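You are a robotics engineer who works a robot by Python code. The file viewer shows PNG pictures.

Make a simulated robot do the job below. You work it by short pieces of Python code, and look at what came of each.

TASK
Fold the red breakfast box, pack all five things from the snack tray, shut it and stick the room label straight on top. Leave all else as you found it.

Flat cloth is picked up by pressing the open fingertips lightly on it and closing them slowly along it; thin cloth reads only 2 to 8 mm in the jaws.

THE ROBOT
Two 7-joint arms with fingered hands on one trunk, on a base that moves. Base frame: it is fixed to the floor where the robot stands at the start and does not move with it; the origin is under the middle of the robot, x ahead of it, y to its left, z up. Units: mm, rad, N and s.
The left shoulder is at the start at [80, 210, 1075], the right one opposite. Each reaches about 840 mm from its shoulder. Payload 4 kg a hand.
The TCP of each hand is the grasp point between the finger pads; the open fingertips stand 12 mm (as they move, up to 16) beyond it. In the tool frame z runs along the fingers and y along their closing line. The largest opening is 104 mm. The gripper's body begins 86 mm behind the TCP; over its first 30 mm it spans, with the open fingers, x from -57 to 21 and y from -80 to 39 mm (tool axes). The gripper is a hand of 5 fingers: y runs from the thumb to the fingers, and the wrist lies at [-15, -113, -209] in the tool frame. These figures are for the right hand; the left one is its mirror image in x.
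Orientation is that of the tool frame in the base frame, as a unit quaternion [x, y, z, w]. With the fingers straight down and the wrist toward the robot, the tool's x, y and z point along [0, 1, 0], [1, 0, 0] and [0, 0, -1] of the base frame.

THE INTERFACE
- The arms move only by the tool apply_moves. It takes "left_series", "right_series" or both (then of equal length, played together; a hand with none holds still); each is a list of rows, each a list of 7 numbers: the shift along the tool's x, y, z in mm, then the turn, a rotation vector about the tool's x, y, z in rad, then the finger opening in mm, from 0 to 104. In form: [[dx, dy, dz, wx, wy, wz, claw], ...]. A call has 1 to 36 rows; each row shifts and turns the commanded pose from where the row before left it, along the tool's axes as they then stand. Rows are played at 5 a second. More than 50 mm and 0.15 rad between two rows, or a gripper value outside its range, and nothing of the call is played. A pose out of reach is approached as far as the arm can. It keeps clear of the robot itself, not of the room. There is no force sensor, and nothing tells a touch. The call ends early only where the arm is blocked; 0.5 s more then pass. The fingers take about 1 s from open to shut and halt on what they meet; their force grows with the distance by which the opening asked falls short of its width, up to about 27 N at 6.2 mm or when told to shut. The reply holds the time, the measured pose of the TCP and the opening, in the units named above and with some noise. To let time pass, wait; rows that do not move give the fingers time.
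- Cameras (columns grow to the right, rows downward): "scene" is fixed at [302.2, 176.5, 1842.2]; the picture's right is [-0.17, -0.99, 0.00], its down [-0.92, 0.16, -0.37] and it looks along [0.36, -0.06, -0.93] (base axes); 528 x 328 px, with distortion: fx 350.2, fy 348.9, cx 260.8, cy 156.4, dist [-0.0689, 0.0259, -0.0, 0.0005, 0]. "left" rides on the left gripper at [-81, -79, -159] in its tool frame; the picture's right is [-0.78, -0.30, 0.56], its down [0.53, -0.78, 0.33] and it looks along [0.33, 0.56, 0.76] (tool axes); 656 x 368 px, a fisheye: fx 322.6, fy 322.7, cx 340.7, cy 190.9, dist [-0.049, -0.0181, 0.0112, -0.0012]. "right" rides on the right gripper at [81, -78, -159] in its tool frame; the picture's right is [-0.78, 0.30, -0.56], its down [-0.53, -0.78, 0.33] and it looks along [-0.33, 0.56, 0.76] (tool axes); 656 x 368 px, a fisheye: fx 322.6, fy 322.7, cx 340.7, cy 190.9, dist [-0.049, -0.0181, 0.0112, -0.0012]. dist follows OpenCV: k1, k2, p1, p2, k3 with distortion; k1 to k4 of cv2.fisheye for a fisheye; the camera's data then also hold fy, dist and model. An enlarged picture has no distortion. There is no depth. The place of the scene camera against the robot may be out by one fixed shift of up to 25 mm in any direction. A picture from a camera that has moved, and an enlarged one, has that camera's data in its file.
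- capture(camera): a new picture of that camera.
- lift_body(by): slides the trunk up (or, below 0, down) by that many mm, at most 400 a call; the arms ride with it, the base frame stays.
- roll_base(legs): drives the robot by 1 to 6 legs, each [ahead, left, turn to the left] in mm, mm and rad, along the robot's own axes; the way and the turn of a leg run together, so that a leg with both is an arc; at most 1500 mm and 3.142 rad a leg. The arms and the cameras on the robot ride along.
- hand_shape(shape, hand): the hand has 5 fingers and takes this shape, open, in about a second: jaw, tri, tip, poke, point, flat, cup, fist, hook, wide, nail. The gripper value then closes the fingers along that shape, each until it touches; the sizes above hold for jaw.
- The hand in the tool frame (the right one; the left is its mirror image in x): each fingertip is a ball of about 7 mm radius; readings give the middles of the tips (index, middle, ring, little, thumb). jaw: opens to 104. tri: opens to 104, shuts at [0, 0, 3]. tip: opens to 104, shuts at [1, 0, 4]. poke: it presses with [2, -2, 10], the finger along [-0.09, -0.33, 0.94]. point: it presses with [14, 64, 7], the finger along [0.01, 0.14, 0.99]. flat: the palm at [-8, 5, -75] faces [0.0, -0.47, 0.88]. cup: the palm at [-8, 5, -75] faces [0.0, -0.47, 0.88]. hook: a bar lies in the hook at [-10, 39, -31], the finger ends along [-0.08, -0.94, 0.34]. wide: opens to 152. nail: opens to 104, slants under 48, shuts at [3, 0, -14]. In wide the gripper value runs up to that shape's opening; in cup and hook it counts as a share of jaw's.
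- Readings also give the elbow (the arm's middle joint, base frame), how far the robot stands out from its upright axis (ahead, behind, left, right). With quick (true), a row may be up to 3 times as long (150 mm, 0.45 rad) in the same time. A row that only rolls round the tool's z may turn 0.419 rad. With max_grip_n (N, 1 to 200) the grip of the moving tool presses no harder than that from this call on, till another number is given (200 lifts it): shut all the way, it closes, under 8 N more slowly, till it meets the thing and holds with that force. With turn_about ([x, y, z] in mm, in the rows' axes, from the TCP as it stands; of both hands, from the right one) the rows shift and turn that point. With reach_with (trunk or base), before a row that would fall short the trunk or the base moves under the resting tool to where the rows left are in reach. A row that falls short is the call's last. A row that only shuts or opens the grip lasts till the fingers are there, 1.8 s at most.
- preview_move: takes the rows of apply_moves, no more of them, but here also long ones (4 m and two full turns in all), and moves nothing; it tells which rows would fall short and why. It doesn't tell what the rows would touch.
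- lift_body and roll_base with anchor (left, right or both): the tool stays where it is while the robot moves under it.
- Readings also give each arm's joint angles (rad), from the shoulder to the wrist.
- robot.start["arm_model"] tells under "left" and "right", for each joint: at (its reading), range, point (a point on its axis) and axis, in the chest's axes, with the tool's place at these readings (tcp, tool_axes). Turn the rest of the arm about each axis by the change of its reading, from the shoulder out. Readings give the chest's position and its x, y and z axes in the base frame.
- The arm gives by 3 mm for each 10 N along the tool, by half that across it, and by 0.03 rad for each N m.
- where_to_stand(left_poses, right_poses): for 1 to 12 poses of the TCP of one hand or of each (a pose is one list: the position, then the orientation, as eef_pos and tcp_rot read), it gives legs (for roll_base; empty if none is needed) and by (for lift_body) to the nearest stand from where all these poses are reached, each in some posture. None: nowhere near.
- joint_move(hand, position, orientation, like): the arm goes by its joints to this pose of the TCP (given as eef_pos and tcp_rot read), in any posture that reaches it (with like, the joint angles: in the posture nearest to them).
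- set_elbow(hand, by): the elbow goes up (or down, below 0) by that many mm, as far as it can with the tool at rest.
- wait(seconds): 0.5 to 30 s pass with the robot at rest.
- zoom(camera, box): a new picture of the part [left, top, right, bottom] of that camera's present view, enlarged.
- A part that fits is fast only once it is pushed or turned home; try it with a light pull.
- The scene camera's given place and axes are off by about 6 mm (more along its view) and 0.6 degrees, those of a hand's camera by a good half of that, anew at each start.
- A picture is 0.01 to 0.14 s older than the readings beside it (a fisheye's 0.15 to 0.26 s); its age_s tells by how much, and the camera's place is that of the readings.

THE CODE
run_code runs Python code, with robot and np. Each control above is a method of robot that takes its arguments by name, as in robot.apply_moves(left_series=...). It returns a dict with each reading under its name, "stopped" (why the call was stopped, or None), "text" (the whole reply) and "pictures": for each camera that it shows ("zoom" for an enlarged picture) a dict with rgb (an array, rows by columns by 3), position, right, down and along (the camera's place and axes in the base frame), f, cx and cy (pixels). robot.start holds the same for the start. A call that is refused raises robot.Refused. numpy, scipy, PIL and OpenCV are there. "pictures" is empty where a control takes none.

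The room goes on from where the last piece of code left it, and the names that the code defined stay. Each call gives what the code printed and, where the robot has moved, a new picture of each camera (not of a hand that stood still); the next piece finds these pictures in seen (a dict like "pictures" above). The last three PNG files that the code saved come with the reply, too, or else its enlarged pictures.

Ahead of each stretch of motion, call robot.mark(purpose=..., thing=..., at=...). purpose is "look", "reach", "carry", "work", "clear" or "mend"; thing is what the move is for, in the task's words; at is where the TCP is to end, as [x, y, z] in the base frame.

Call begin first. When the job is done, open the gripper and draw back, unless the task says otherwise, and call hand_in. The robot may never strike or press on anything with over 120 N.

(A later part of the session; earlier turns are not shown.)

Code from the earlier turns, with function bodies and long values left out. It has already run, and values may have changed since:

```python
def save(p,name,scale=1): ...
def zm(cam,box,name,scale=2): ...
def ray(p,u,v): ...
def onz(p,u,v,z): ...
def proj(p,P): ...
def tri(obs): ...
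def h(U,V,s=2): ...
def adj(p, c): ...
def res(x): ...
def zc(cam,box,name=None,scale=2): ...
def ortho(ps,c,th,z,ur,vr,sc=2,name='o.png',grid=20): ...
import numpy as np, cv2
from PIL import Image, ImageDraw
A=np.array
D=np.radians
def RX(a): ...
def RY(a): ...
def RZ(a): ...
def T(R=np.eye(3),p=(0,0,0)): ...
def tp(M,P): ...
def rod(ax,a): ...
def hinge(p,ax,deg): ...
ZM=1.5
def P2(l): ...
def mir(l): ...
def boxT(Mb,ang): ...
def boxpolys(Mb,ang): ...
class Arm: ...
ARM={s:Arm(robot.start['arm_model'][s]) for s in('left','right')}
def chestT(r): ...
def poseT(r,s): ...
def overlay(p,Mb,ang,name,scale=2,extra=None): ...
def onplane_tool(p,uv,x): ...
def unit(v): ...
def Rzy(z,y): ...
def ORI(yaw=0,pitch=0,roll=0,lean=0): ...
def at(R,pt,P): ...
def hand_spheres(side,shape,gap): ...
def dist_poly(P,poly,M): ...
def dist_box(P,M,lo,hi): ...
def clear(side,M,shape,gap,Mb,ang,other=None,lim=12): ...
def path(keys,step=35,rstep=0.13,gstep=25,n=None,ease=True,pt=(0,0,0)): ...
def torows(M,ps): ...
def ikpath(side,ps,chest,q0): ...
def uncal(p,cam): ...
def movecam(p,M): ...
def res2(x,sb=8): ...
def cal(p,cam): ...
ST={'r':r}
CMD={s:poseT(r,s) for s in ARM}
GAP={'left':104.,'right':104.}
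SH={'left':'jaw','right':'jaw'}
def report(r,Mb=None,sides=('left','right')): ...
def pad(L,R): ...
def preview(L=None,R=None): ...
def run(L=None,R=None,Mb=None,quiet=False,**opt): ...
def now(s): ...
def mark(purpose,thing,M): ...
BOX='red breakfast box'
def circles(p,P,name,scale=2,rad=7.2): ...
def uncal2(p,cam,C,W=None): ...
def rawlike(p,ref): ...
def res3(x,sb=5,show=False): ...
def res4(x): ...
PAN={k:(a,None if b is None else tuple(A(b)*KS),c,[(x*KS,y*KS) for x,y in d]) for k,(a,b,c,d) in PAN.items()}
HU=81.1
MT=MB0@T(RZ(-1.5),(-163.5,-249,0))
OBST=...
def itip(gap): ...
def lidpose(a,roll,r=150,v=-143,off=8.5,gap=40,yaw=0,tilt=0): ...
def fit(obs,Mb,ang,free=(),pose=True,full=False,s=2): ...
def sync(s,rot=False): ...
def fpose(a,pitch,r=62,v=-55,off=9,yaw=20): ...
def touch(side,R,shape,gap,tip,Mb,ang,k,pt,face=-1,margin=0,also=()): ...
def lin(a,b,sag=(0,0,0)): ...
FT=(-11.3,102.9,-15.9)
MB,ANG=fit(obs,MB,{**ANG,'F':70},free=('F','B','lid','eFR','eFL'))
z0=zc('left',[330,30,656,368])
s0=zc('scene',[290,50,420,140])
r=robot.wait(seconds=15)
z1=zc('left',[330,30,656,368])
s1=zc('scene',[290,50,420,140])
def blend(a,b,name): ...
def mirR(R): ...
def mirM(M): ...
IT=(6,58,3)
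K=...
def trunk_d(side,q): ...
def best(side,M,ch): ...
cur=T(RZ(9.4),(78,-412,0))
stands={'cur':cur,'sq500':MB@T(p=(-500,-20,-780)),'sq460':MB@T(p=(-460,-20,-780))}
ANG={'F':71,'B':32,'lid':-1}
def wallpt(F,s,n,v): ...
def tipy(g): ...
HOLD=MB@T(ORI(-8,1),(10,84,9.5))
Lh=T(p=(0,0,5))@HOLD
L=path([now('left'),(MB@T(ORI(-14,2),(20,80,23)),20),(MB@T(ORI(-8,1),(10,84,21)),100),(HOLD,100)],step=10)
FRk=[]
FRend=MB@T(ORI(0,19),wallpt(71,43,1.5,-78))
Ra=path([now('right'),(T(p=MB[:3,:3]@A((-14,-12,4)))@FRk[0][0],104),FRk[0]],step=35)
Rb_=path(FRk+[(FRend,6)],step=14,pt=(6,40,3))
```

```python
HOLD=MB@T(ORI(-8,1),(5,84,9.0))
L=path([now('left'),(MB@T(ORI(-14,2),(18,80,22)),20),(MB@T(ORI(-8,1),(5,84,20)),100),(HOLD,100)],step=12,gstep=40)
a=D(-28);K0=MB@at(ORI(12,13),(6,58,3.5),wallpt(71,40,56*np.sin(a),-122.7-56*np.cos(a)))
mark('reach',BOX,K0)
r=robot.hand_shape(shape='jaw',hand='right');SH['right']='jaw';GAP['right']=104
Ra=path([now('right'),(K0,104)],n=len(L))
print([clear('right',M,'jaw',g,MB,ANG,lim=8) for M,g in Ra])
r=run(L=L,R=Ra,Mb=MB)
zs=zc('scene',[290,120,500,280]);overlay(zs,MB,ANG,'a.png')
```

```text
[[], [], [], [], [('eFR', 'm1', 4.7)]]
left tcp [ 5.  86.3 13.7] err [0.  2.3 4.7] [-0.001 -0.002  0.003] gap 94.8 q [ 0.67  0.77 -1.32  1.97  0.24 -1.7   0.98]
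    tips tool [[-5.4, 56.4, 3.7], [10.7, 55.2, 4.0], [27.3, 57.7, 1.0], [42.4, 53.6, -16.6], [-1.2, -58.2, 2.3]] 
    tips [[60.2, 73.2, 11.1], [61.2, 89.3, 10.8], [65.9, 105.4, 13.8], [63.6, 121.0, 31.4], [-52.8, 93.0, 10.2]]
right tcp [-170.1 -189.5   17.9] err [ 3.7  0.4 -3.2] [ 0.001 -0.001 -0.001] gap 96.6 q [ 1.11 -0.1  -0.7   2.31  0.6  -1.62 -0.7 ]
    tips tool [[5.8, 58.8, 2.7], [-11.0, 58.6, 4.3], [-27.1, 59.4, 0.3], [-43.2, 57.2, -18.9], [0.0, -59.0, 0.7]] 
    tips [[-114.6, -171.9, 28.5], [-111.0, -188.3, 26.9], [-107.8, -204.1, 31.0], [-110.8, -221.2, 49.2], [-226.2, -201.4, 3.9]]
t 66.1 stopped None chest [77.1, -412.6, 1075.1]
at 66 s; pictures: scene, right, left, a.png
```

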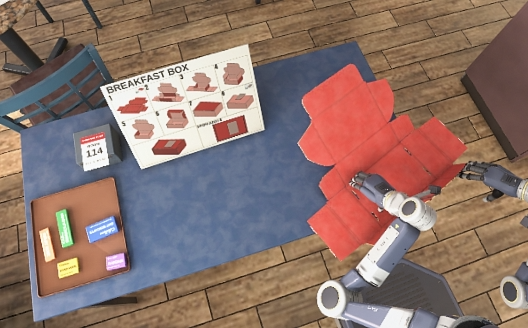

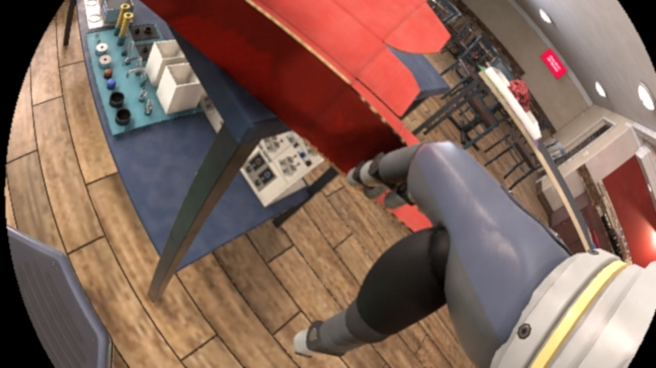

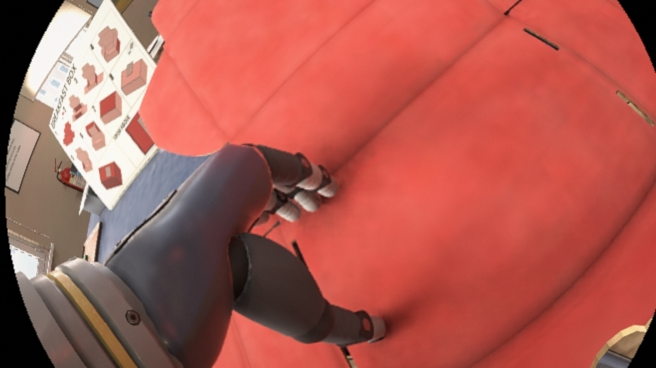

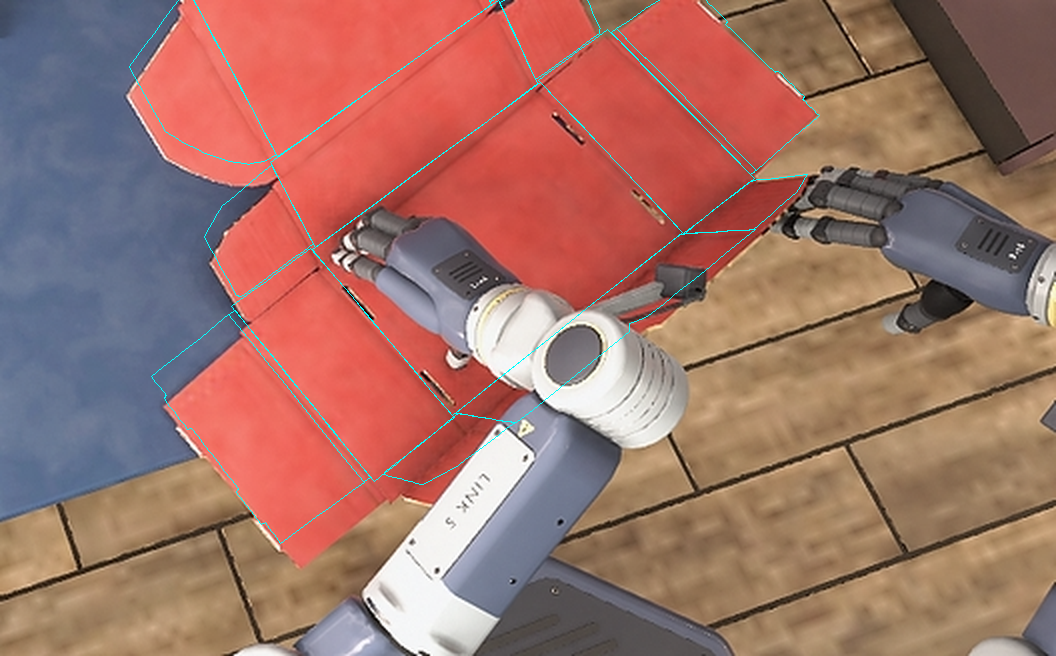

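```python
def base_obs(zs,**kw):
    F={'iLf':('iL',(76,292.7)),'iLn':('iL',(-76,292.7)),'iRf':('iR',(76,-292.7)),'iRn':('iR',(-76,-292.7)),'sLf':('base',(43.2,119.4)),'sLn':('base',(-43.2,119.4)),'sRf':('base',(43.2,-119.4)),'sRn':('base',(-43.2,-119.4)),
    'dL1':('dL',(289.8,186)),'dL2':('dL',(232.4,186)),'dR1':('dR',(289.8,-186)),'dR2':('dR',(232.4,-186)),'lidL':('lid',(322,114.7)),'lidR':('lid',(322,-114.7)),
    'BL':('B',(162.7,122.7)),'BR':('B',(162.7,-122.7)),'FL':('F',(-162,122.7,1.5)),'FR':('F',(-162,-122.7,1.5)),'nL':('F',(-162,10,1.5)),'nR':('F',(-162,-10,1.5)),
    'oLf':('oL',(83,207.3)),'oLn':('oL',(-83,207.3)),'oRf':('oR',(83,-207.3)),'oRn':('oR',(-83,-207.3))}
    for e,su,sv in(('eFR',-1,-1),('eFL',-1,1),('eBR',1,-1),('eBL',1,1)):
        F[e+'0']=(e,(su*86.5,sv*198.5,1.5));F[e+'1']=(e,(su*144.4,sv*200,1.5));F[e+'2']=(e,(su*156.3,sv*175,1.5))
    return [(zs,*F[k],uv) for k,uv in kw.items()]
MB,ANG=fit(base_obs(zs,iLf=(165,406),iLn=(299,567),sLf=(358,301),sLn=(438,388),sRf=(568,128),sRn=(649,206),iRn=(819,115),dL1=(128,96),dL2=(163,159),eBL1=(211,263),eFR1=(810,176)),MB,ANG,free=('B','F'))
print(np.degrees(np.arctan2(MB[1,0],MB[0,0])),tp(np.linalg.inv(MB),MT[:3,3]));report(r,MB)
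sync('right')
Lh=poseT(r,'left');FRk=[]
for e,F,g,p,yw in [(-10,71,104,13,12),(20,78,104,12,12),(50,80,104,11,10),(80,78,104,11,8),(110,72,104,12,5),(135,66,90,14,2),(155,66,56,16,0),(170,69,24,18,0)]:
    a=D(e-9);P=wallpt(F,40,56*np.sin(a),-122.7-56*np.cos(a))
    M=MB@at(ORI(yw,p),(6,tipy(g),3.5),P);FRk.append((M,g))
    print(e,clear('right',M,'jaw',g,MB,{**ANG,'F':F,'eFR':max(e,0)},other=('left',Lh,'jaw',100),lim=10))
FRend=MB@T(ORI(0,19),wallpt(71,43,1.5,-78))
R=path([now('right')]+FRk+[(FRend,6)],step=13,pt=(6,40,3),gstep=18)
preview(R=R)
```

```text
fit [-11.    3.5   2.3] {'B': np.float64(30.3), 'F': np.float64(72.0)}  res [-0.4, -0.5, 1.7, 1.6, 0.9, 0.8, -0.3, 0.2, 0.5, 0.4, -1.1, 0.5, -0.3, -0.7, -0.4, -0.6, 2.6, -0.8, -0.9, -0.7, -0.1, 0.1]
27.816273798505208 [-108.89398816  -86.19627061    0.        ]
left tcp [19.3 82.1 13.7] err [0.1 2.3 4.7] [-0.001 -0.002  0.003] gap 94.8 q [ 0.67  0.77 -1.32  1.97  0.24 -1.7   0.98]
    tips tool [[-5.4, 56.4, 3.7], [10.7, 55.2, 4.0], [27.3, 57.7, 1.0], [42.4, 53.6, -16.6], [-1.2, -58.2, 2.3]] 
    tips [[74.0, 66.8, 11.1], [75.6, 82.9, 10.8], [81.0, 98.8, 13.8], [79.2, 114.4, 31.4], [-38.1, 91.2, 10.2]]
right tcp [-166.7 -186.4   17.9] err [ 3.7  0.3 -3.2] [ 0.001 -0.001 -0.001] gap 96.6 q [ 1.11 -0.1  -0.7   2.31  0.6  -1.62 -0.7 ]
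    tips tool [[5.8, 58.8, 2.7], [-11.0, 58.6, 4.3], [-27.1, 59.4, 0.3], [-43.2, 57.2, -18.9], [0.0, -59.0, 0.7]] 
    tips [[-110.6, -171.0, 28.5], [-107.7, -187.5, 26.9], [-105.1, -203.4, 31.0], [-108.8, -220.4, 49.2], [-223.3, -196.0, 3.9]]
t 66.1 stopped None chest [77.1, -412.6, 1075.1]
-10 [('eFR', 'm1', -3.0)]
20 [('eFR', 'm1', -3.6)]
50 [('eFR', 'itip', 0.1)]
80 [('eFR', 'itip', 0.5)]
110 [('eFR', 'i1', -3.9)]
135 [('eFR', 'i1', -4.4)]
155 [('eFR', 'itip', 0.4)]
170 [('F', 'itip', 9.6), ('eFR', 'itip', 0.2)]
18 rows: every row is in reach
right fingertips at the last pose, as now bent (base frame): [[545.0, -378.0, 842.0], [553.0, -393.0, 841.0], [560.0, -408.0, 844.0], [560.0, -425.0, 862.0], [449.0, -436.0, 805.0]]
at 68 s; pictures: scene
```

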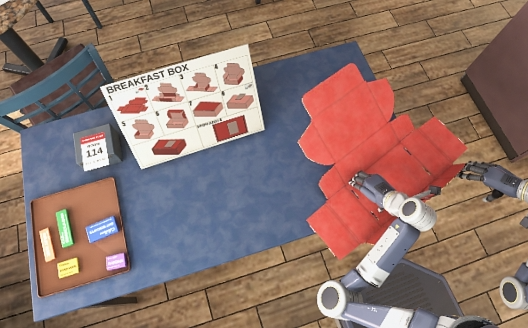

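```python
mark('work',BOX,FRend)
r=run(R=R+[(FRend,0)],Mb=MB,max_grip_n=14)
A2={**ANG,'eFR':175}
zs=zc('scene',[330,130,470,240]);overlay(zs,MB,A2,'a.png')
zb=zc('right',[170,60,480,368]);overlay(zb,MB,A2,'b.png')
zl=zc('left',[400,60,656,368]);overlay(zl,MB,A2,'c.png')
```

```text
right tcp [-94.6 -78.6  45.1] err [-0.9 -0.6  2.5] [-0.     0.001  0.001] gap 44.0 q [ 0.65 -0.05 -1.03  2.3  -0.08 -1.3   0.02]
    tips tool [[5.0, 39.7, 6.4], [-11.4, 29.8, 3.1], [-26.7, 34.2, 0.0], [-43.1, 38.8, -12.6], [0.7, -4.9, -1.0]] 
    tips [[-55.0, -73.6, 51.9], [-65.4, -90.0, 51.8], [-62.2, -105.3, 56.2], [-62.0, -121.7, 69.6], [-99.6, -77.9, 44.5]]
t 72.9 stopped None chest [77.6, -412.3, 1075.1]
at 74 s; pictures: scene, right, a.png, b.png, c.png
```

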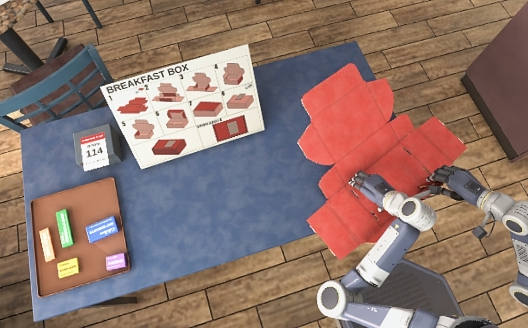

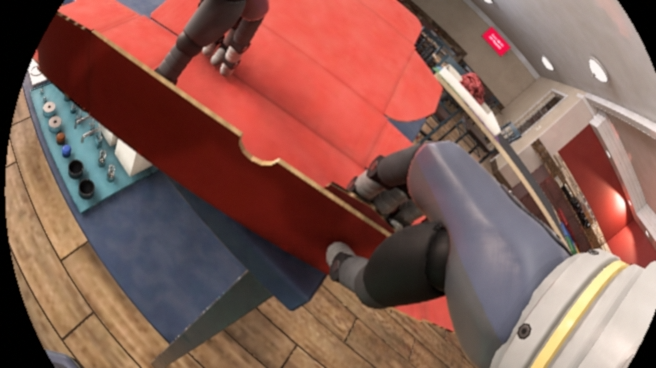

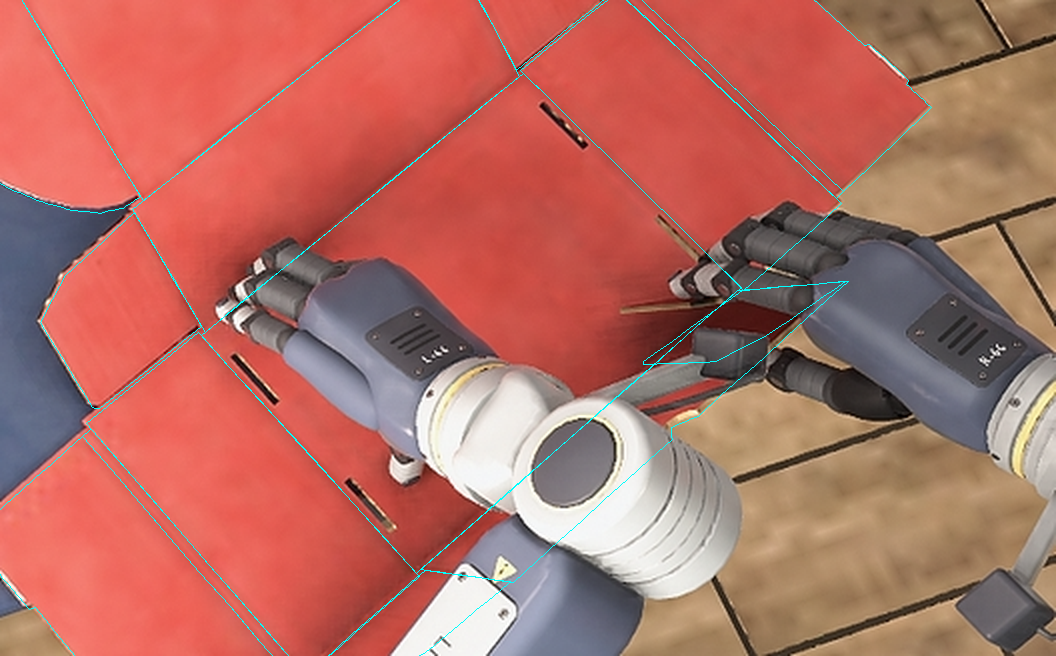

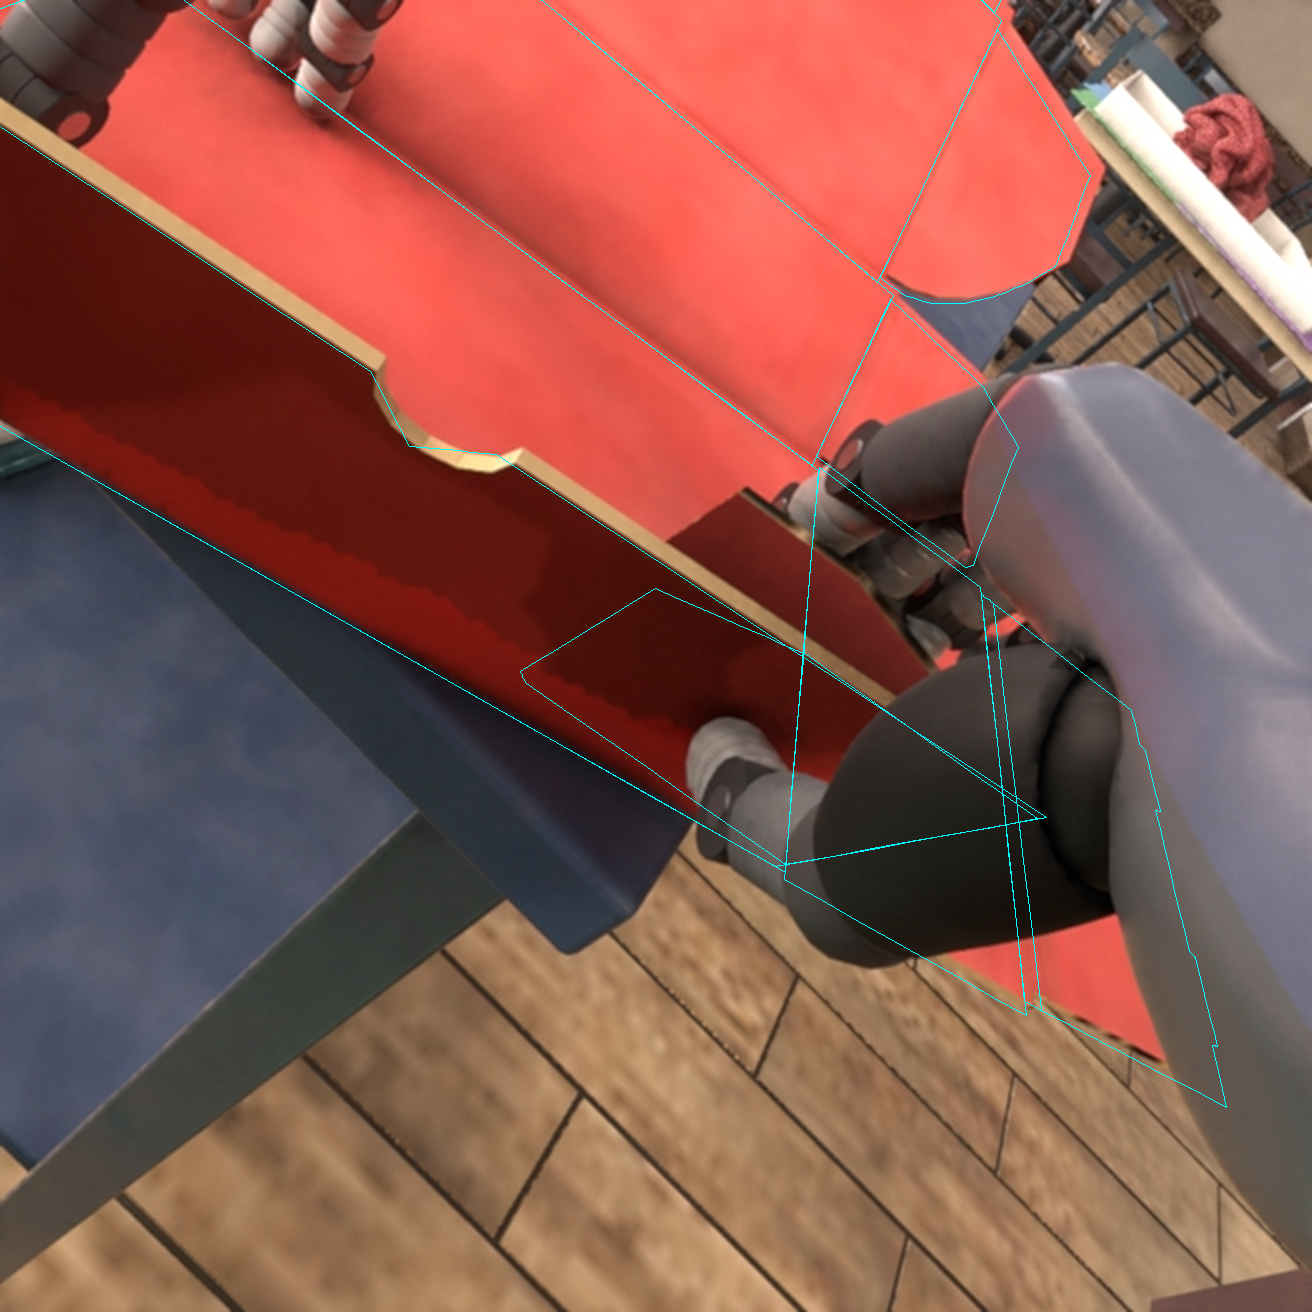

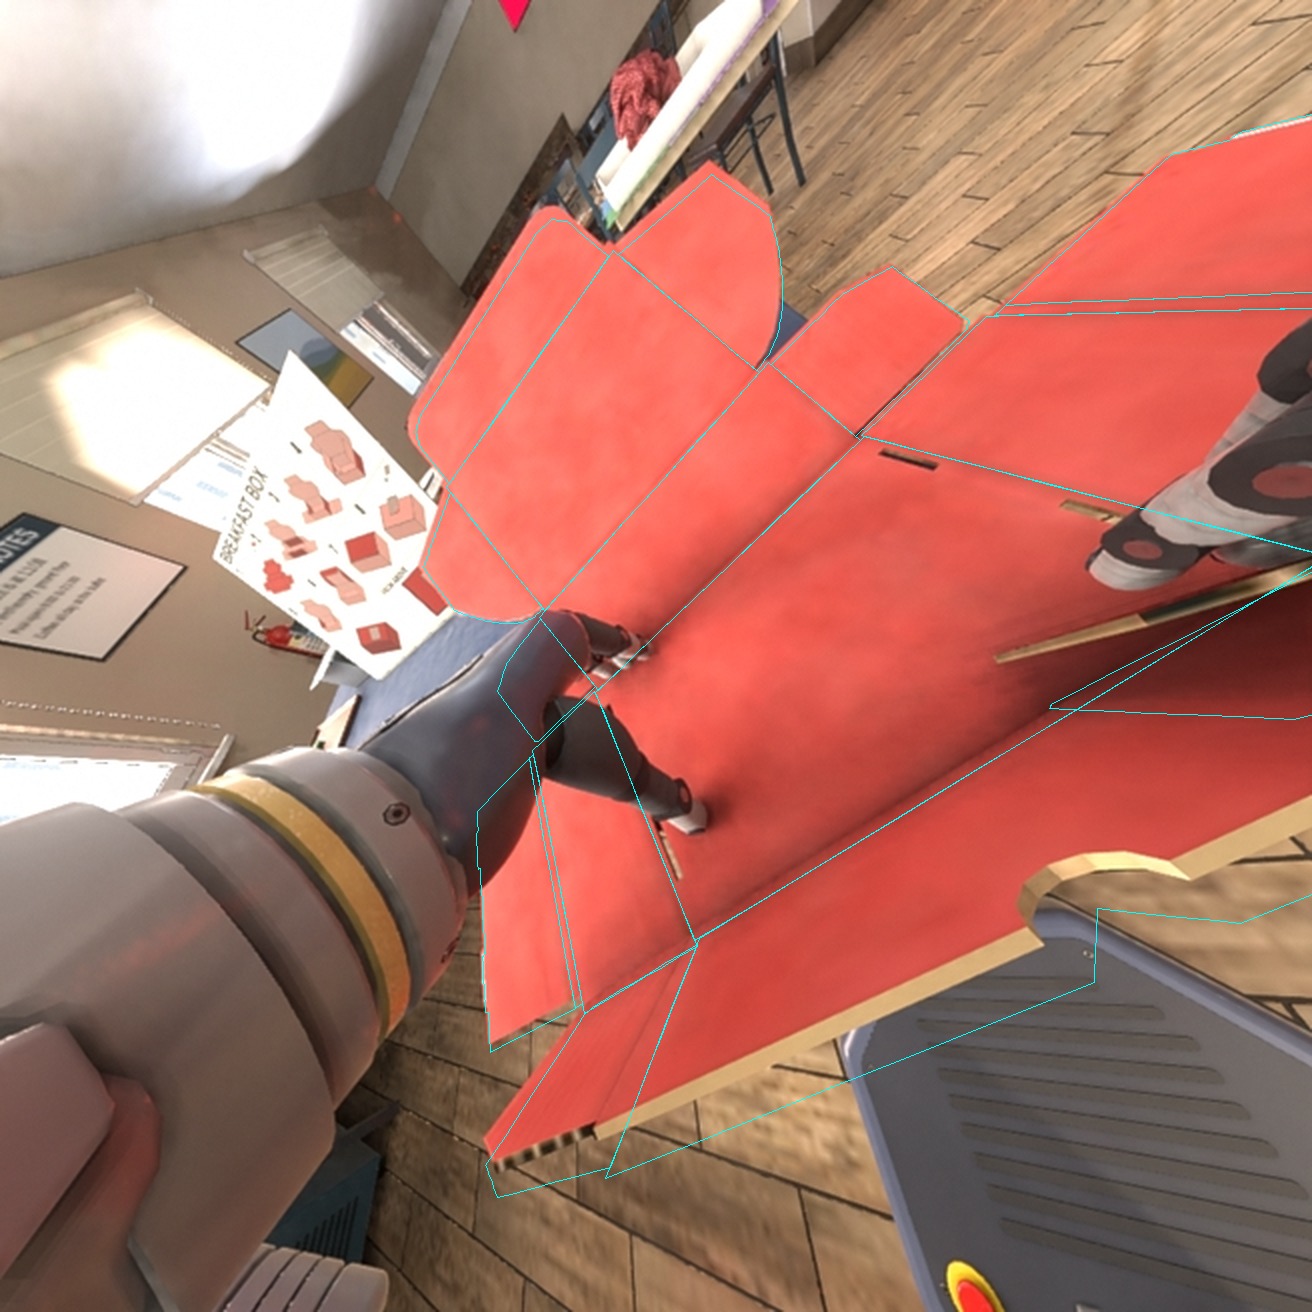

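```python
obs=base_obs(zs,sLf=(254,378),sLn=(370,503),sRf=(563,125),iRn=(929,105),eBL1=(42,321),eFR0=(620,311))+base_obs(zl,eFR1=(1141,617),eFR0=(997,659),nL=(1036,937),nR=(1180,869),FL=(596,1132),sRf=(909,459),dR1=(710,162))+base_obs(zb,eFR1=(745,489),nL=(382,361),nR=(519,453))
MB2,A2=fit(obs,MB,{**ANG,'eFR':145},free=('F','eFR','B','lid'))
r=robot.wait(seconds=2);ST['r']=r;report(r,MB,['right'])
```

```text
fit [ 2.6  0.3 -0.1] {'F': np.float64(74.9), 'eFR': np.float64(160.7), 'B': np.float64(35.9), 'lid': np.float64(-8.1)}  res [0.5, -0.3, -0.2, 0.6, -0.1, -0.5, 0.3, -0.5, 0.0, -0.3, 1.3, 9.8, 0.3, -1.6, -0.1, -1.9, 1.3, -1.1, -2.4, 1.6, -1.7, 1.4, -0.4, -1.1, 0.2, -0.0, -6.5, 1.1, 0.8, -3.3, -1.2, -4.6]
right tcp [-95.1 -77.6  45.2] err [-1.4  0.4  2.6] [ 0.001 -0.001 -0.002] gap 24.4 q [ 0.65 -0.05 -1.03  2.3  -0.08 -1.3   0.02]
    tips tool [[5.1, 35.8, 4.4], [-10.4, 20.7, 2.6], [-26.1, 26.7, -0.3], [-41.8, 28.0, -11.4], [-0.3, -2.9, 2.2]] 
    tips [[-59.8, -72.5, 52.7], [-74.7, -88.0, 49.5], [-70.0, -103.7, 54.2], [-72.4, -119.4, 65.1], [-97.1, -77.9, 42.2]]
t 76.1 stopped None chest [77.4, -412.4, 1075.1]
at 76 s; pictures: scene, right
```

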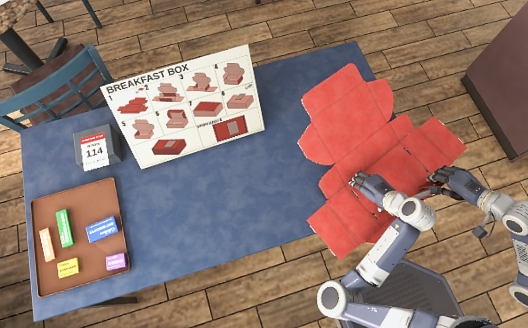

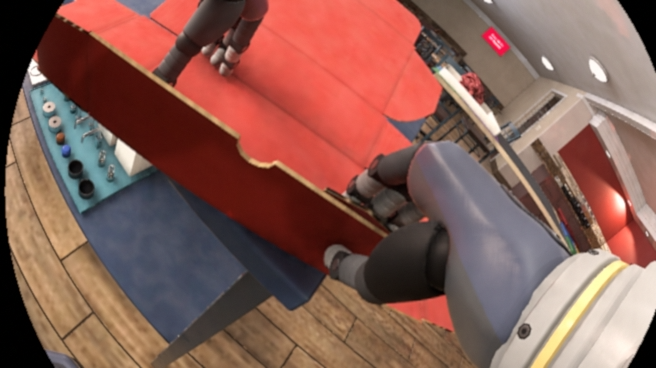

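```python
r=run(R=[(FRend,0)]*5,Mb=MB,max_grip_n=200)
zl=zc('left',[520,100,656,300]);overlay(zl,MB,{**ANG,'F':75,'eFR':170},'c.png')
zs=zc('scene',[395,150,465,200]);overlay(zs,MB,{**ANG,'F':75,'eFR':170},'a.png')
```

```text
right tcp [-95.  -77.5  45. ] err [-1.4  0.5  2.4] [ 0.002 -0.003  0.001] gap 14.8 q [ 0.65 -0.05 -1.03  2.3  -0.08 -1.3   0.02]
    tips tool [[4.9, 24.2, 3.0], [-11.3, 20.7, 4.8], [-27.3, 20.3, -0.9], [-41.7, 24.6, -11.5], [0.6, 3.8, 0.5]] 
    tips [[-71.2, -72.6, 50.1], [-73.9, -88.8, 47.2], [-76.1, -104.8, 52.5], [-75.5, -119.2, 63.9], [-91.3, -76.9, 45.8]]
t 77.6 stopped None chest [77.4, -412.4, 1075.1]
at 78 s; pictures: scene, right, c.png, a.png
```

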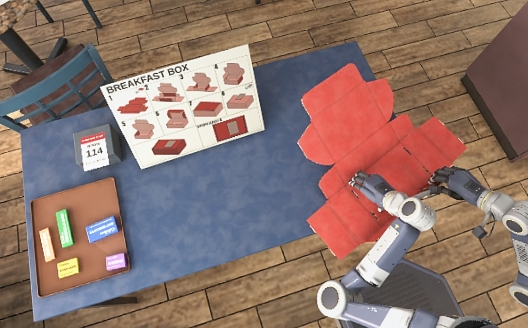

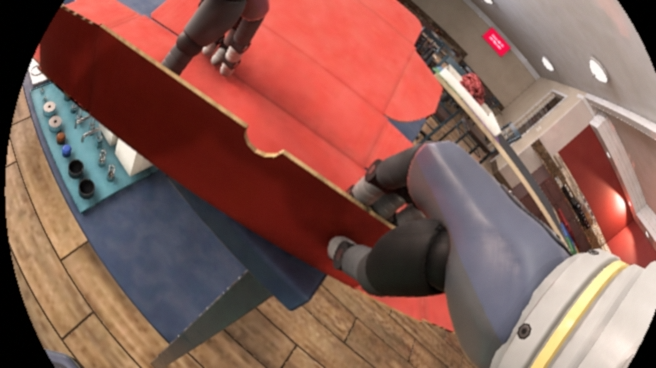

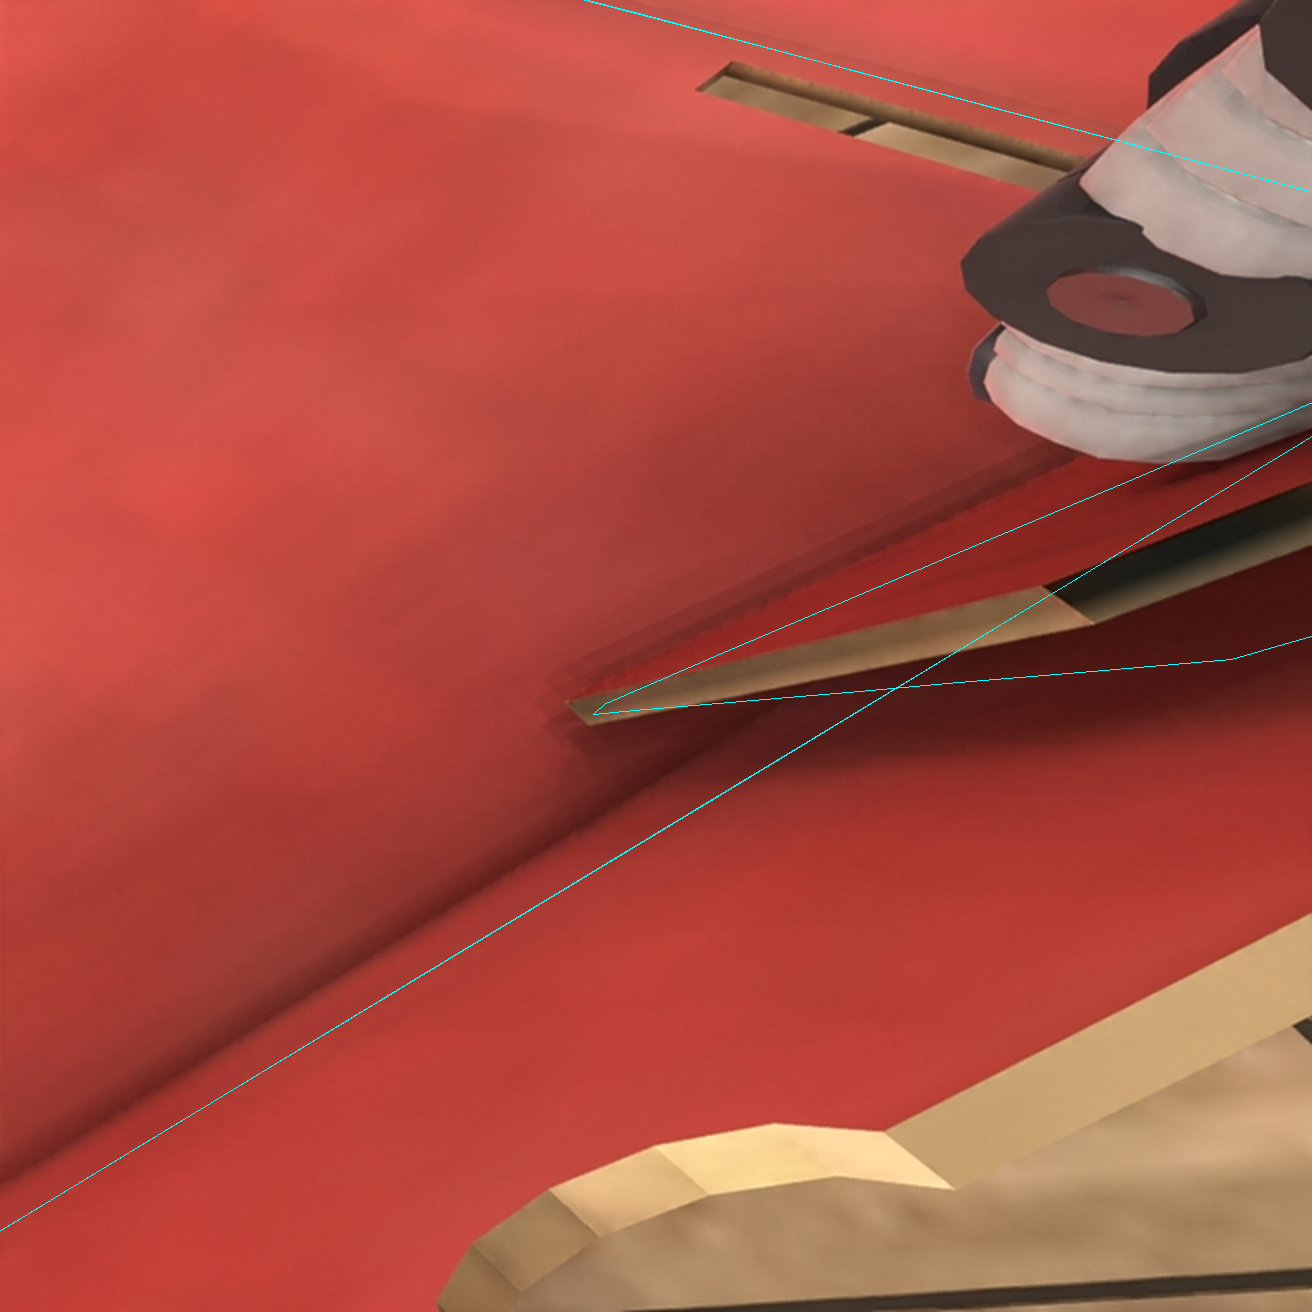

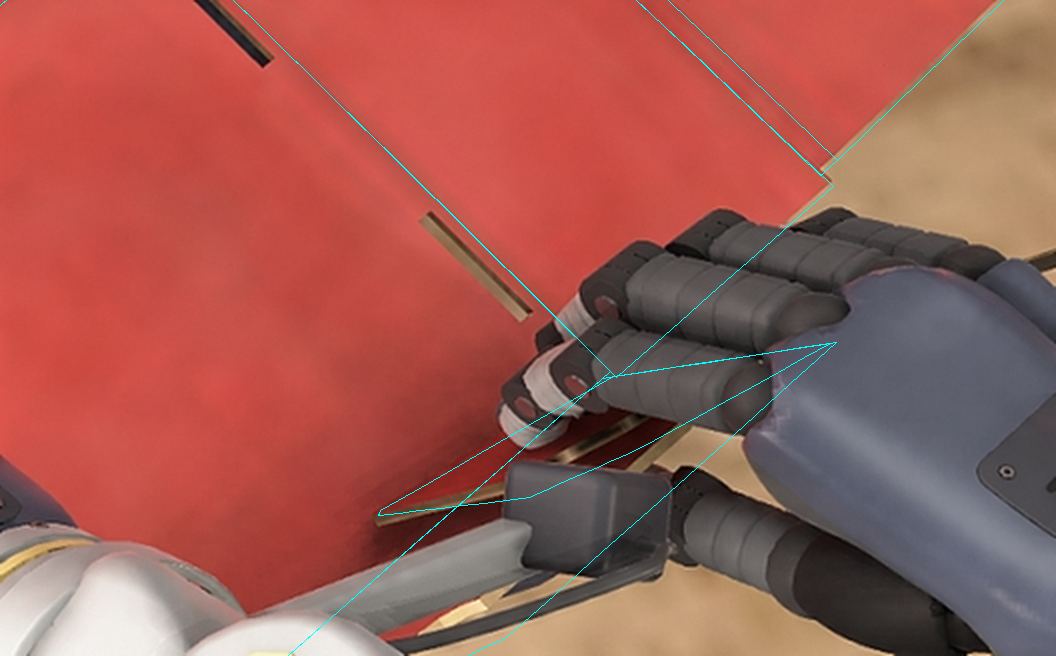

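```python
ANG={'F':72,'B':32,'lid':-2,'eFR':88}
sync('right')
def ORF(yaw,pitch,roll):  # roll about the flat hand's finger direction; + lifts the little finger side of the right hand
    R=ORI(yaw,pitch);return R@rod(unit((0,.85,.53)),-D(roll))
print(ORF(0,28,20)@A([-1,0,0]))
BK=[]
for e,B,p,ro,yw in [(0,32,27,22,52),(30,35,24,22,54),(60,36,18,18,56),(90,34,10,12,58),(120,28,2,8,60),(150,15,-8,4,62),(172,1,-16,0,62)]:
    a={**ANG,'B':B,'eBR':e}
    M=touch('right',ORF(yw,p,ro),'flat',104,FT,MB,a,'eBR',(HU+48,-122.7-56));BK.append((M,104))
    print(e,touch.part,tp(np.linalg.inv(MB)@M,FT).round(),clear('right',M,'flat',104,MB,a,other=('left',Lh,'jaw',100),lim=9))
Bpre=T(p=MB[:3,:3]@A((-8,-42,0)))@BK[0][0]
print(clear('right',Bpre,'flat',104,MB,ANG,lim=15),clear('right',Bpre,'jaw',104,MB,ANG,lim=15))
```

```text
[ 0.02352912 -0.93969262  0.34120985]
0 i1 [ 141. -179.   -4.] [('eBR', 'i1', -0.1), ('oR', 'i0', -2.3), ('sR', 'i0', -3.7), ('iR', 'palm', -11.8), ('table', 'mtip', -6.9)]
30 i2 [ 115. -182.   37.] [('eBR', 'i2', -0.1)]
60 itip [  96. -165.   62.] [('eBR', 'itip', -0.1)]
90 itip [  90. -133.   75.] [('eBR', 'itip', -0.0)]
120 mtip [  99. -102.   71.] [('eBR', 'mtip', -0.2)]
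150 mtip [118. -78.  48.] [('eBR', 'mtip', -0.2)]
172 mtip [129. -68.  19.] [('B', 'mtip', 7.5), ('eBR', 'mtip', -0.2)]
[('iR', 'i0', -11.9)] [('iR', 'palm', -11.8)]
at 78 s; pictures: none, as the robot has not moved
```

```python
def mind(side,M,shape,gap,Mb,ang,skip=()):
    S,N=hand_spheres(side,shape,gap);P=tp(M,S[:,:3]);Ts=boxT(Mb,ang)
    d=[(dist_poly(P,PAN[k][3],Ts[k])-S[:,3]).min() for k in PAN if k not in skip]+[(dist_box(P,*o)-S[:,3]).min() for o in OBST.values()]
    return min(d)
stands={'cur':cur,'A':MB@T(p=(-490,20,-780))@T(RZ(-4)),'B':MB@T(p=(-490,-20,-780))}
for n,Sd in stands.items(): print(n,Sd[:2,3].round())
for yw in (55,65,75,85):
  for p in (22,14):
    for ro in (10,25):
      for s in (60,):
        a={**ANG,'eBR':0}
        M=touch('right',ORF(yw,p,ro),'flat',104,FT,MB,a,'eBR',(HU+s,-122.7-62))
        Ml=MB@mirM(np.linalg.inv(MB)@M)
        print(yw,p,ro,s,touch.part,tp(np.linalg.inv(MB)@M,FT).round(),round(mind('right',M,'flat',104,MB,a,('eBR',)),1),[best('right',M,Sd@T(p=(0,0,1075))) for Sd in stands.values()],[best('left',Ml,Sd@T(p=(0,0,1075))) for Sd in stands.values()])
```

```text
cur [  78. -412.]
A [ 103. -507.]
B [ 121. -542.]
55 22 10 60 i1 [ 152. -185.    2.] -9.7 ['0.43', '0.94', '0.88'] ['0.62', '0.74', '0.87']
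55 22 25 60 i1 [ 149. -185.    6.] -13.0 ['0.58', '0.94', '0.82'] ['0.69', '0.74', '0.81']
55 14 10 60 i1 [ 155. -185.   -3.] -6.0 ['0.50', '0.95', '0.90'] ['0.58', '0.77', '0.87']
55 14 25 60 i1 [ 152. -185.    1.] -10.5 ['0.64', '0.95', '0.84'] ['0.62', '0.71', '0.82']
65 22 10 60 i2 [ 148. -185.    7.] -3.5 ['FAIL70', '0.69', '0.80'] ['0.58', '0.80', '0.72']
65 22 25 60 i2 [ 146. -185.   11.] -10.9 ['FAIL14', '0.80', '0.90'] ['0.60', '0.84', '0.81']
65 14 10 60 i1 [ 151. -185.    3.] -3.3 ['FAIL43', '0.76', '0.83'] ['0.59', '0.82', '0.76']
65 14 25 60 i2 [ 147. -185.    8.] -7.2 ['0.21', '0.85', '0.93'] ['0.59', '0.83', '0.85']
75 22 10 60 i2 [ 146. -185.   11.] 0.3 ['FAIL199', '0.25', '0.57'] ['0.60', '0.61', '0.39']
75 22 25 60 i2 [ 143. -185.   15.] -8.7 ['FAIL165', '0.44', '0.69'] ['0.60', '0.69', '0.54']
75 14 10 60 i2 [ 148. -185.    8.] 1.2 ['FAIL173', '0.40', '0.65'] ['0.61', '0.66', '0.52']
75 14 25 60 i2 [ 145. -185.   13.] -2.5 ['FAIL138', '0.56', '0.74'] ['0.61', '0.73', '0.66']
85 22 10 60 i2 [ 144. -185.   14.] 4.4 ['FAIL276', 'FAIL124', 'FAIL22'] ['0.61', '0.17', 'FAIL88']
85 22 25 60 m2 [ 141. -185.   19.] -4.6 ['FAIL252', 'FAIL74', '0.25'] ['0.66', '0.39', 'FAIL34']
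85 14 10 60 i2 [ 146. -185.   11.] 5.1 ['FAIL254', 'FAIL78', '0.22'] ['0.65', '0.38', 'FAIL36']
85 14 25 60 m2 [ 142. -185.   17.] 1.7 ['FAIL227', 'FAIL17', '0.43'] ['0.65', '0.54', '0.21']
at 78 s; pictures: none, as the robot has not moved
```

```python
Mi=np.linalg.inv(MB);c=Mi@CMD['right']
RH=MB@T(ORI(-4,1),(0,-76,9.5))
R=[(CMD['right'],34),(CMD['right'],50)]+path([(CMD['right'],50),(MB@T(p=(-14,0,42))@c,56,22),(MB@T(ORI(-1,13),(-88,-78,116)),66),(MB@T(ORI(-3,5),(-12,-76,106)),84),(MB@T(ORI(-4,2),(0,-76,60)),88),(MB@T(ORI(-4,1),(0,-76,24)),88,22),(RH,88,8)],step=32)
print(len(R))
for M,g in R: print(tp(Mi,M[:3,3]).round(),clear('right',M,'jaw',g,MB,ANG,other=('left',Lh,'jaw',100),lim=6))
preview(R=R)
```

```text
14
[-95. -77.  45.] [('eFR', 'l1', -6.9)]
[-95. -77.  45.] [('eFR', 'l1', -6.3)]
[-103.  -77.   54.] [('eFR', 'l2', -5.5)]
[-109.  -77.   74.] []
[-106.  -78.   98.] []
[-83. -78. 116.] []
[-49. -77. 114.] []
[-17. -76. 108.] []
[ -5. -76.  90.] [('other:cam', 'cam', 20.9)]
[  0. -76.  57.] [('other:cam', 'cam', -10.0)]
[  0. -76.  33.] [('other:cam', 'cam', -32.5)]
[  0. -76.  20.] [('other:cam', 'cam', -45.9)]
[  0. -76.  11.] [('base', 'ttip', -2.3), ('table', 'ttip', 0.7), ('other:cam', 'cam', -49.3)]
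[  0. -76.   9.] [('base', 'ttip', -3.8), ('table', 'ttip', -0.8), ('other:cam', 'cam', -47.8)]
14 rows: every row is in reach
right fingertips at the last pose, as now bent (base frame): [[601.0, -350.0, 787.0], [605.0, -366.0, 786.0], [610.0, -381.0, 791.0], [621.0, -392.0, 802.0], [584.0, -362.0, 790.0]]
at 78 s; pictures: scene
```

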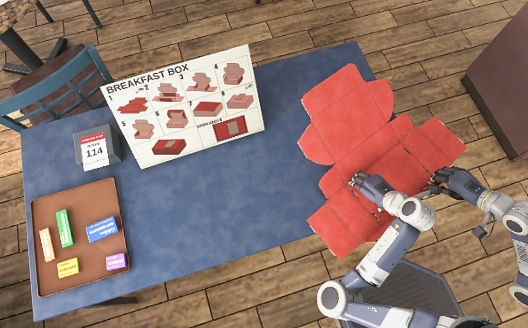

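```python
ANG={'F':72,'B':32,'lid':-2,'eFR':88}
RHm=T(p=(0,0,4))@RH
FLk=[]
for e,F,g,p,yw in [(-6,72,104,6,-42),(20,78,104,6,-40),(50,80,104,6,-34),(80,78,104,6,-26),(110,72,104,8,-18),(135,66,90,10,-12),(155,66,56,13,-8),(170,70,26,15,-6)]:
    a={**ANG,'F':F,'eFL':e};tip=(-6,tipy(g),3.5)
    M=touch('left',ORI(yw,p),'jaw',g,tip,MB,a,'eFL',(-HU-42,122.7+55));FLk.append((M,g))
    print(e,touch.part,tp(Mi@M,tip).round(),clear('left',M,'jaw',g,MB,a,other=('right',RHm,'jaw',88),lim=8))
FLend=MB@T(ORI(-4,16),wallpt(73,44,1.5,78))
FLpre=T(p=MB[:3,:3]@A((-14,6,2)))@FLk[0][0]
cl=Mi@CMD['left']
L=path([now('left'),(MB@T(p=(0,0,30))@cl,100,14),(MB@T(ORI(-20,3),(0,120,112)),102),(MB@T(ORI(-38,5),(-105,205,112)),104),(T(p=MB[:3,:3]@A((-6,4,45)))@FLpre,104),(FLpre,104)],step=36)
L=[now('left')]*3+L
L,R=pad(L,R)
for (M,g),(M2,g2) in zip(L,R): print(tp(Mi,M[:3,3]).round(),clear('left',M,'jaw',g,MB,ANG,other=('right',M2,'jaw',g2),lim=8))
L2=path([(FLpre,104)]+FLk+[(FLend,6)],step=14,pt=(-6,40,3),gstep=18)
preview(L=L+L2,R=R)
```

```text
-6 r1 [-137.  173.   28.] [('eFL', 'r1', -0.1)]
20 m1 [-93. 182.  42.] [('eFL', 'm1', -0.1)]
50 m1 [-53. 166.  49.] [('eFL', 'm1', -0.0)]
80 itip [-38. 141.  54.] [('eFL', 'itip', -0.1)]
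110 i2 [-42. 111.  58.] [('eFL', 'i2', -0.2)]
135 i1 [-57.  90.  58.] [('eFL', 'i1', -0.1)]
155 t2 [-25.  99.  73.] [('F', 't2', 4.3), ('eFL', 't2', -0.2)]
170 t1 [-38.  78.  62.] [('F', 't1', 4.4), ('eFL', 't1', -0.2)]
[19. 80.  9.] [('base', 'ttip', -4.3), ('B', 'mtip', -2.8), ('table', 'ttip', -1.3)]
[19. 80.  9.] [('base', 'ttip', -4.3), ('B', 'mtip', -2.8), ('table', 'ttip', -1.3)]
[19. 80.  9.] [('base', 'ttip', -4.3), ('B', 'mtip', -2.8), ('table', 'ttip', -1.3)]
[19. 80. 13.] [('base', 'ttip', -0.4), ('B', 'mtip', 0.4), ('table', 'ttip', 2.6)]
[19. 80. 26.] []
[19. 81. 45.] []
[14. 95. 81.] [('other:cam', 'cam', 16.4)]
[  3. 115. 110.] [('other:cam', 'cam', 0.5)]
[-13. 134. 112.] []
[-39. 158. 112.] []
[-69. 182. 112.] []
[-99. 202. 112.] []
[-133.  215.  108.] []
[-172.  224.   94.] []
[-195.  227.   75.] []
[-195.  225.   47.] []
[-190.  223.   27.] []
41 rows: left hand would fall short: row 12, 13, 14, 15 (row 12: the arm would meet the robot's body; short by 21.0 mm and 0.052 rad; another posture of the arm reaches the last pose; with reach_with the robot looks for a place from which the rows are in reach)
left fingertips at the last pose, as now bent (base frame): [[497.0, -212.0, 855.0], [493.0, -195.0, 857.0], [487.0, -180.0, 859.0], [476.0, -167.0, 877.0], [392.0, -244.0, 832.0]]
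right fingertips at the last pose, as now bent (base frame): [[601.0, -350.0, 787.0], [605.0, -366.0, 786.0], [610.0, -381.0, 791.0], [621.0, -392.0, 802.0], [584.0, -362.0, 790.0]]
at 78 s; pictures: scene
```

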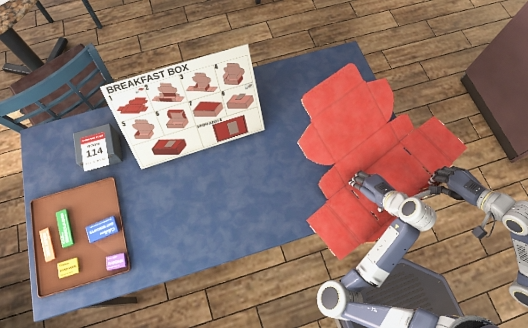

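```python
Rhs=lambda t,yw=0: RZ(-yw)@Rzy((0,np.cos(D(t)),-np.sin(D(t))),(1,0,0))
KL={'FLpre':Mi@FLpre,'FL0':Mi@FLk[0][0],'FL80':Mi@FLk[3][0],'FLend':Mi@FLend,
'BL0':mirM(Mi@touch('right',ORF(82,18,10),'flat',104,FT,MB,ANG,'eBR',(HU+60,-185))),'BL170':mirM(at(ORF(75,-16,0),FT,(129,-68,15))),
'P2a':mirM(hinge((81,0,0),(0,1,0),58)@at(ORI(75,28),FT,(15,-45,88))),'P2b':mirM(at(ORI(80,28),FT,(5,-45,88))),
'S0':mirM(at(ORI(50,28),FT,(-55,-265,-12))),'S90':mirM(K['S90']),'S180':mirM(K['S180'])}
KR={'hold':Mi@RH,'BR0':at(Rhs(30,10),(6,33,4),(97,-180,55)),'BR90':at(Rhs(35,0),(6,33,4),(30,-130,55)),'S0':at(ORI(70,28),FT,(10,-265,-12)),'S90':K['S90'],'S180':K['S180']}
for n,(u,v,hd) in {'a':(-490,60,-8),'b':(-490,20,-4),'c':(-490,-15,0),'d':(-520,10,-3),'e':(-470,-10,-2)}.items():
    Sd=MB@T(RZ(hd),(u,v,-780));ch=Sd@T(p=(0,0,1075));print(n,ch[:2,3].round())
    print('   R',{k:best('right',MB@M,ch) for k,M in KR.items()})
    print('   L',{k:best('left',MB@M,ch) for k,M in KL.items()})
print(tp(Mi,cur[:3,3]))
```

```text
a [  84. -471.]
   R {'hold': '0.66', 'BR0': '0.87', 'BR90': '0.75', 'S0': '0.38', 'S90': '0.59', 'S180': '0.61'}
   L {'FLpre': '0.04', 'FL0': '0.07', 'FL80': '0.19', 'FLend': '0.29', 'BL0': '0.59', 'BL170': '0.68', 'P2a': '0.39', 'P2b': '0.67', 'S0': '0.45', 'S90': '0.52', 'S180': '0.73'}
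b [ 103. -507.]
   R {'hold': '0.63', 'BR0': '0.78', 'BR90': '0.68', 'S0': '0.46', 'S90': '0.64', 'S180': '0.65'}
   L {'FLpre': '0.13', 'FL0': '0.16', 'FL80': '0.24', 'FLend': '0.24', 'BL0': '0.44', 'BL170': '0.66', 'P2a': '0.31', 'P2b': '0.72', 'S0': '0.15', 'S90': '0.55', 'S180': '0.70'}
c [ 119. -538.]
   R {'hold': '0.60', 'BR0': '0.75', 'BR90': '0.63', 'S0': '0.51', 'S90': '0.65', 'S180': '0.69'}
   L {'FLpre': '0.16', 'FL0': '0.21', 'FL80': '0.31', 'FLend': '0.22', 'BL0': '0.04', 'BL170': '0.65', 'P2a': '0.23', 'P2b': '0.68', 'S0': '0.22', 'S90': '0.61', 'S180': '0.66'}
d [  81. -529.]
   R {'hold': '0.65', 'BR0': '0.87', 'BR90': '0.77', 'S0': '0.47', 'S90': '0.65', 'S180': '0.64'}
   L {'FLpre': '0.22', 'FL0': '0.26', 'FL80': '0.36', 'FLend': '0.31', 'BL0': 'FAIL44', 'BL170': '0.64', 'P2a': '0.19', 'P2b': '0.71', 'S0': '0.27', 'S90': '0.64', 'S180': '0.67'}
e [ 134. -524.]
   R {'hold': '0.59', 'BR0': '0.73', 'BR90': '0.62', 'S0': '0.51', 'S90': '0.65', 'S180': '0.70'}
   L {'FLpre': '0.16', 'FL0': '0.18', 'FL80': '0.22', 'FLend': '0.16', 'BL0': '0.44', 'BL170': '0.66', 'P2a': '0.30', 'P2b': '0.66', 'S0': '0.11', 'S90': '0.50', 'S180': '0.68'}
[-467.78188004  115.22474215 -780.        ]
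at 78 s; pictures: none, as the robot has not moved
```

```python
R=[(CMD['right'],34),(CMD['right'],50)]+path([(CMD['right'],50),(MB@T(p=(-14,0,42))@c,56,22),(MB@T(ORI(-1,13),(-88,-82,120)),66),(MB@T(ORI(-10,5),(-20,-92,118)),84)],step=32)
L=[now('left')]*4+path([now('left'),(MB@T(p=(0,0,30))@cl,100,14),(MB@T(ORI(-30,3),(10,170,85)),104)],step=36)
L,R=pad(L,R)
print([clear('left',M,'jaw',g,MB,ANG,other=('right',M2,'jaw',g2),lim=8) for (M,g),(M2,g2) in zip(L,R)][5:])
mark('clear',BOX,R[-1][0])
r=run(L=L,R=R,Mb=MB)
zs=zc('scene',[300,110,480,250]);overlay(zs,MB,ANG,'a.png')
```

```text
[[], [], [], [], []]
left tcp [  8.9 173.9  84. ] err [-1.1  3.9 -1. ] [-0.008 -0.    -0.005] gap 100.7 q [ 1.1   0.83 -1.14  2.2   0.74 -1.64  0.4 ]
    tips tool [[-6.0, 54.3, 3.5], [11.1, 59.3, 3.6], [27.8, 59.7, -0.3], [43.5, 57.1, -18.3], [0.1, -59.8, 1.6]] 
    tips [[52.8, 141.3, 83.6], [65.8, 153.5, 83.7], [74.4, 167.9, 87.5], [79.2, 183.4, 105.2], [-42.6, 204.0, 79.0]]
right tcp [-18.7 -92.5 117. ] err [ 1.3 -0.5 -1. ] [-0.002 -0.003  0.003] gap 82.4 q [ 0.2   0.84 -0.75  1.94  0.27 -1.87  0.59]
    tips tool [[5.5, 48.7, 4.0], [-10.9, 49.5, 4.3], [-28.4, 49.4, 0.1], [-43.1, 48.0, -14.7], [0.1, -50.3, 3.4]] 
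    tips [[30.3, -95.4, 117.4], [28.4, -111.7, 117.2], [24.9, -128.9, 121.4], [19.7, -142.9, 136.0], [-67.8, -83.9, 109.1]]
t 83.1 stopped None chest [78.1, -411.2, 1075.8]
at 83 s; pictures: scene, right, left, a.png
```

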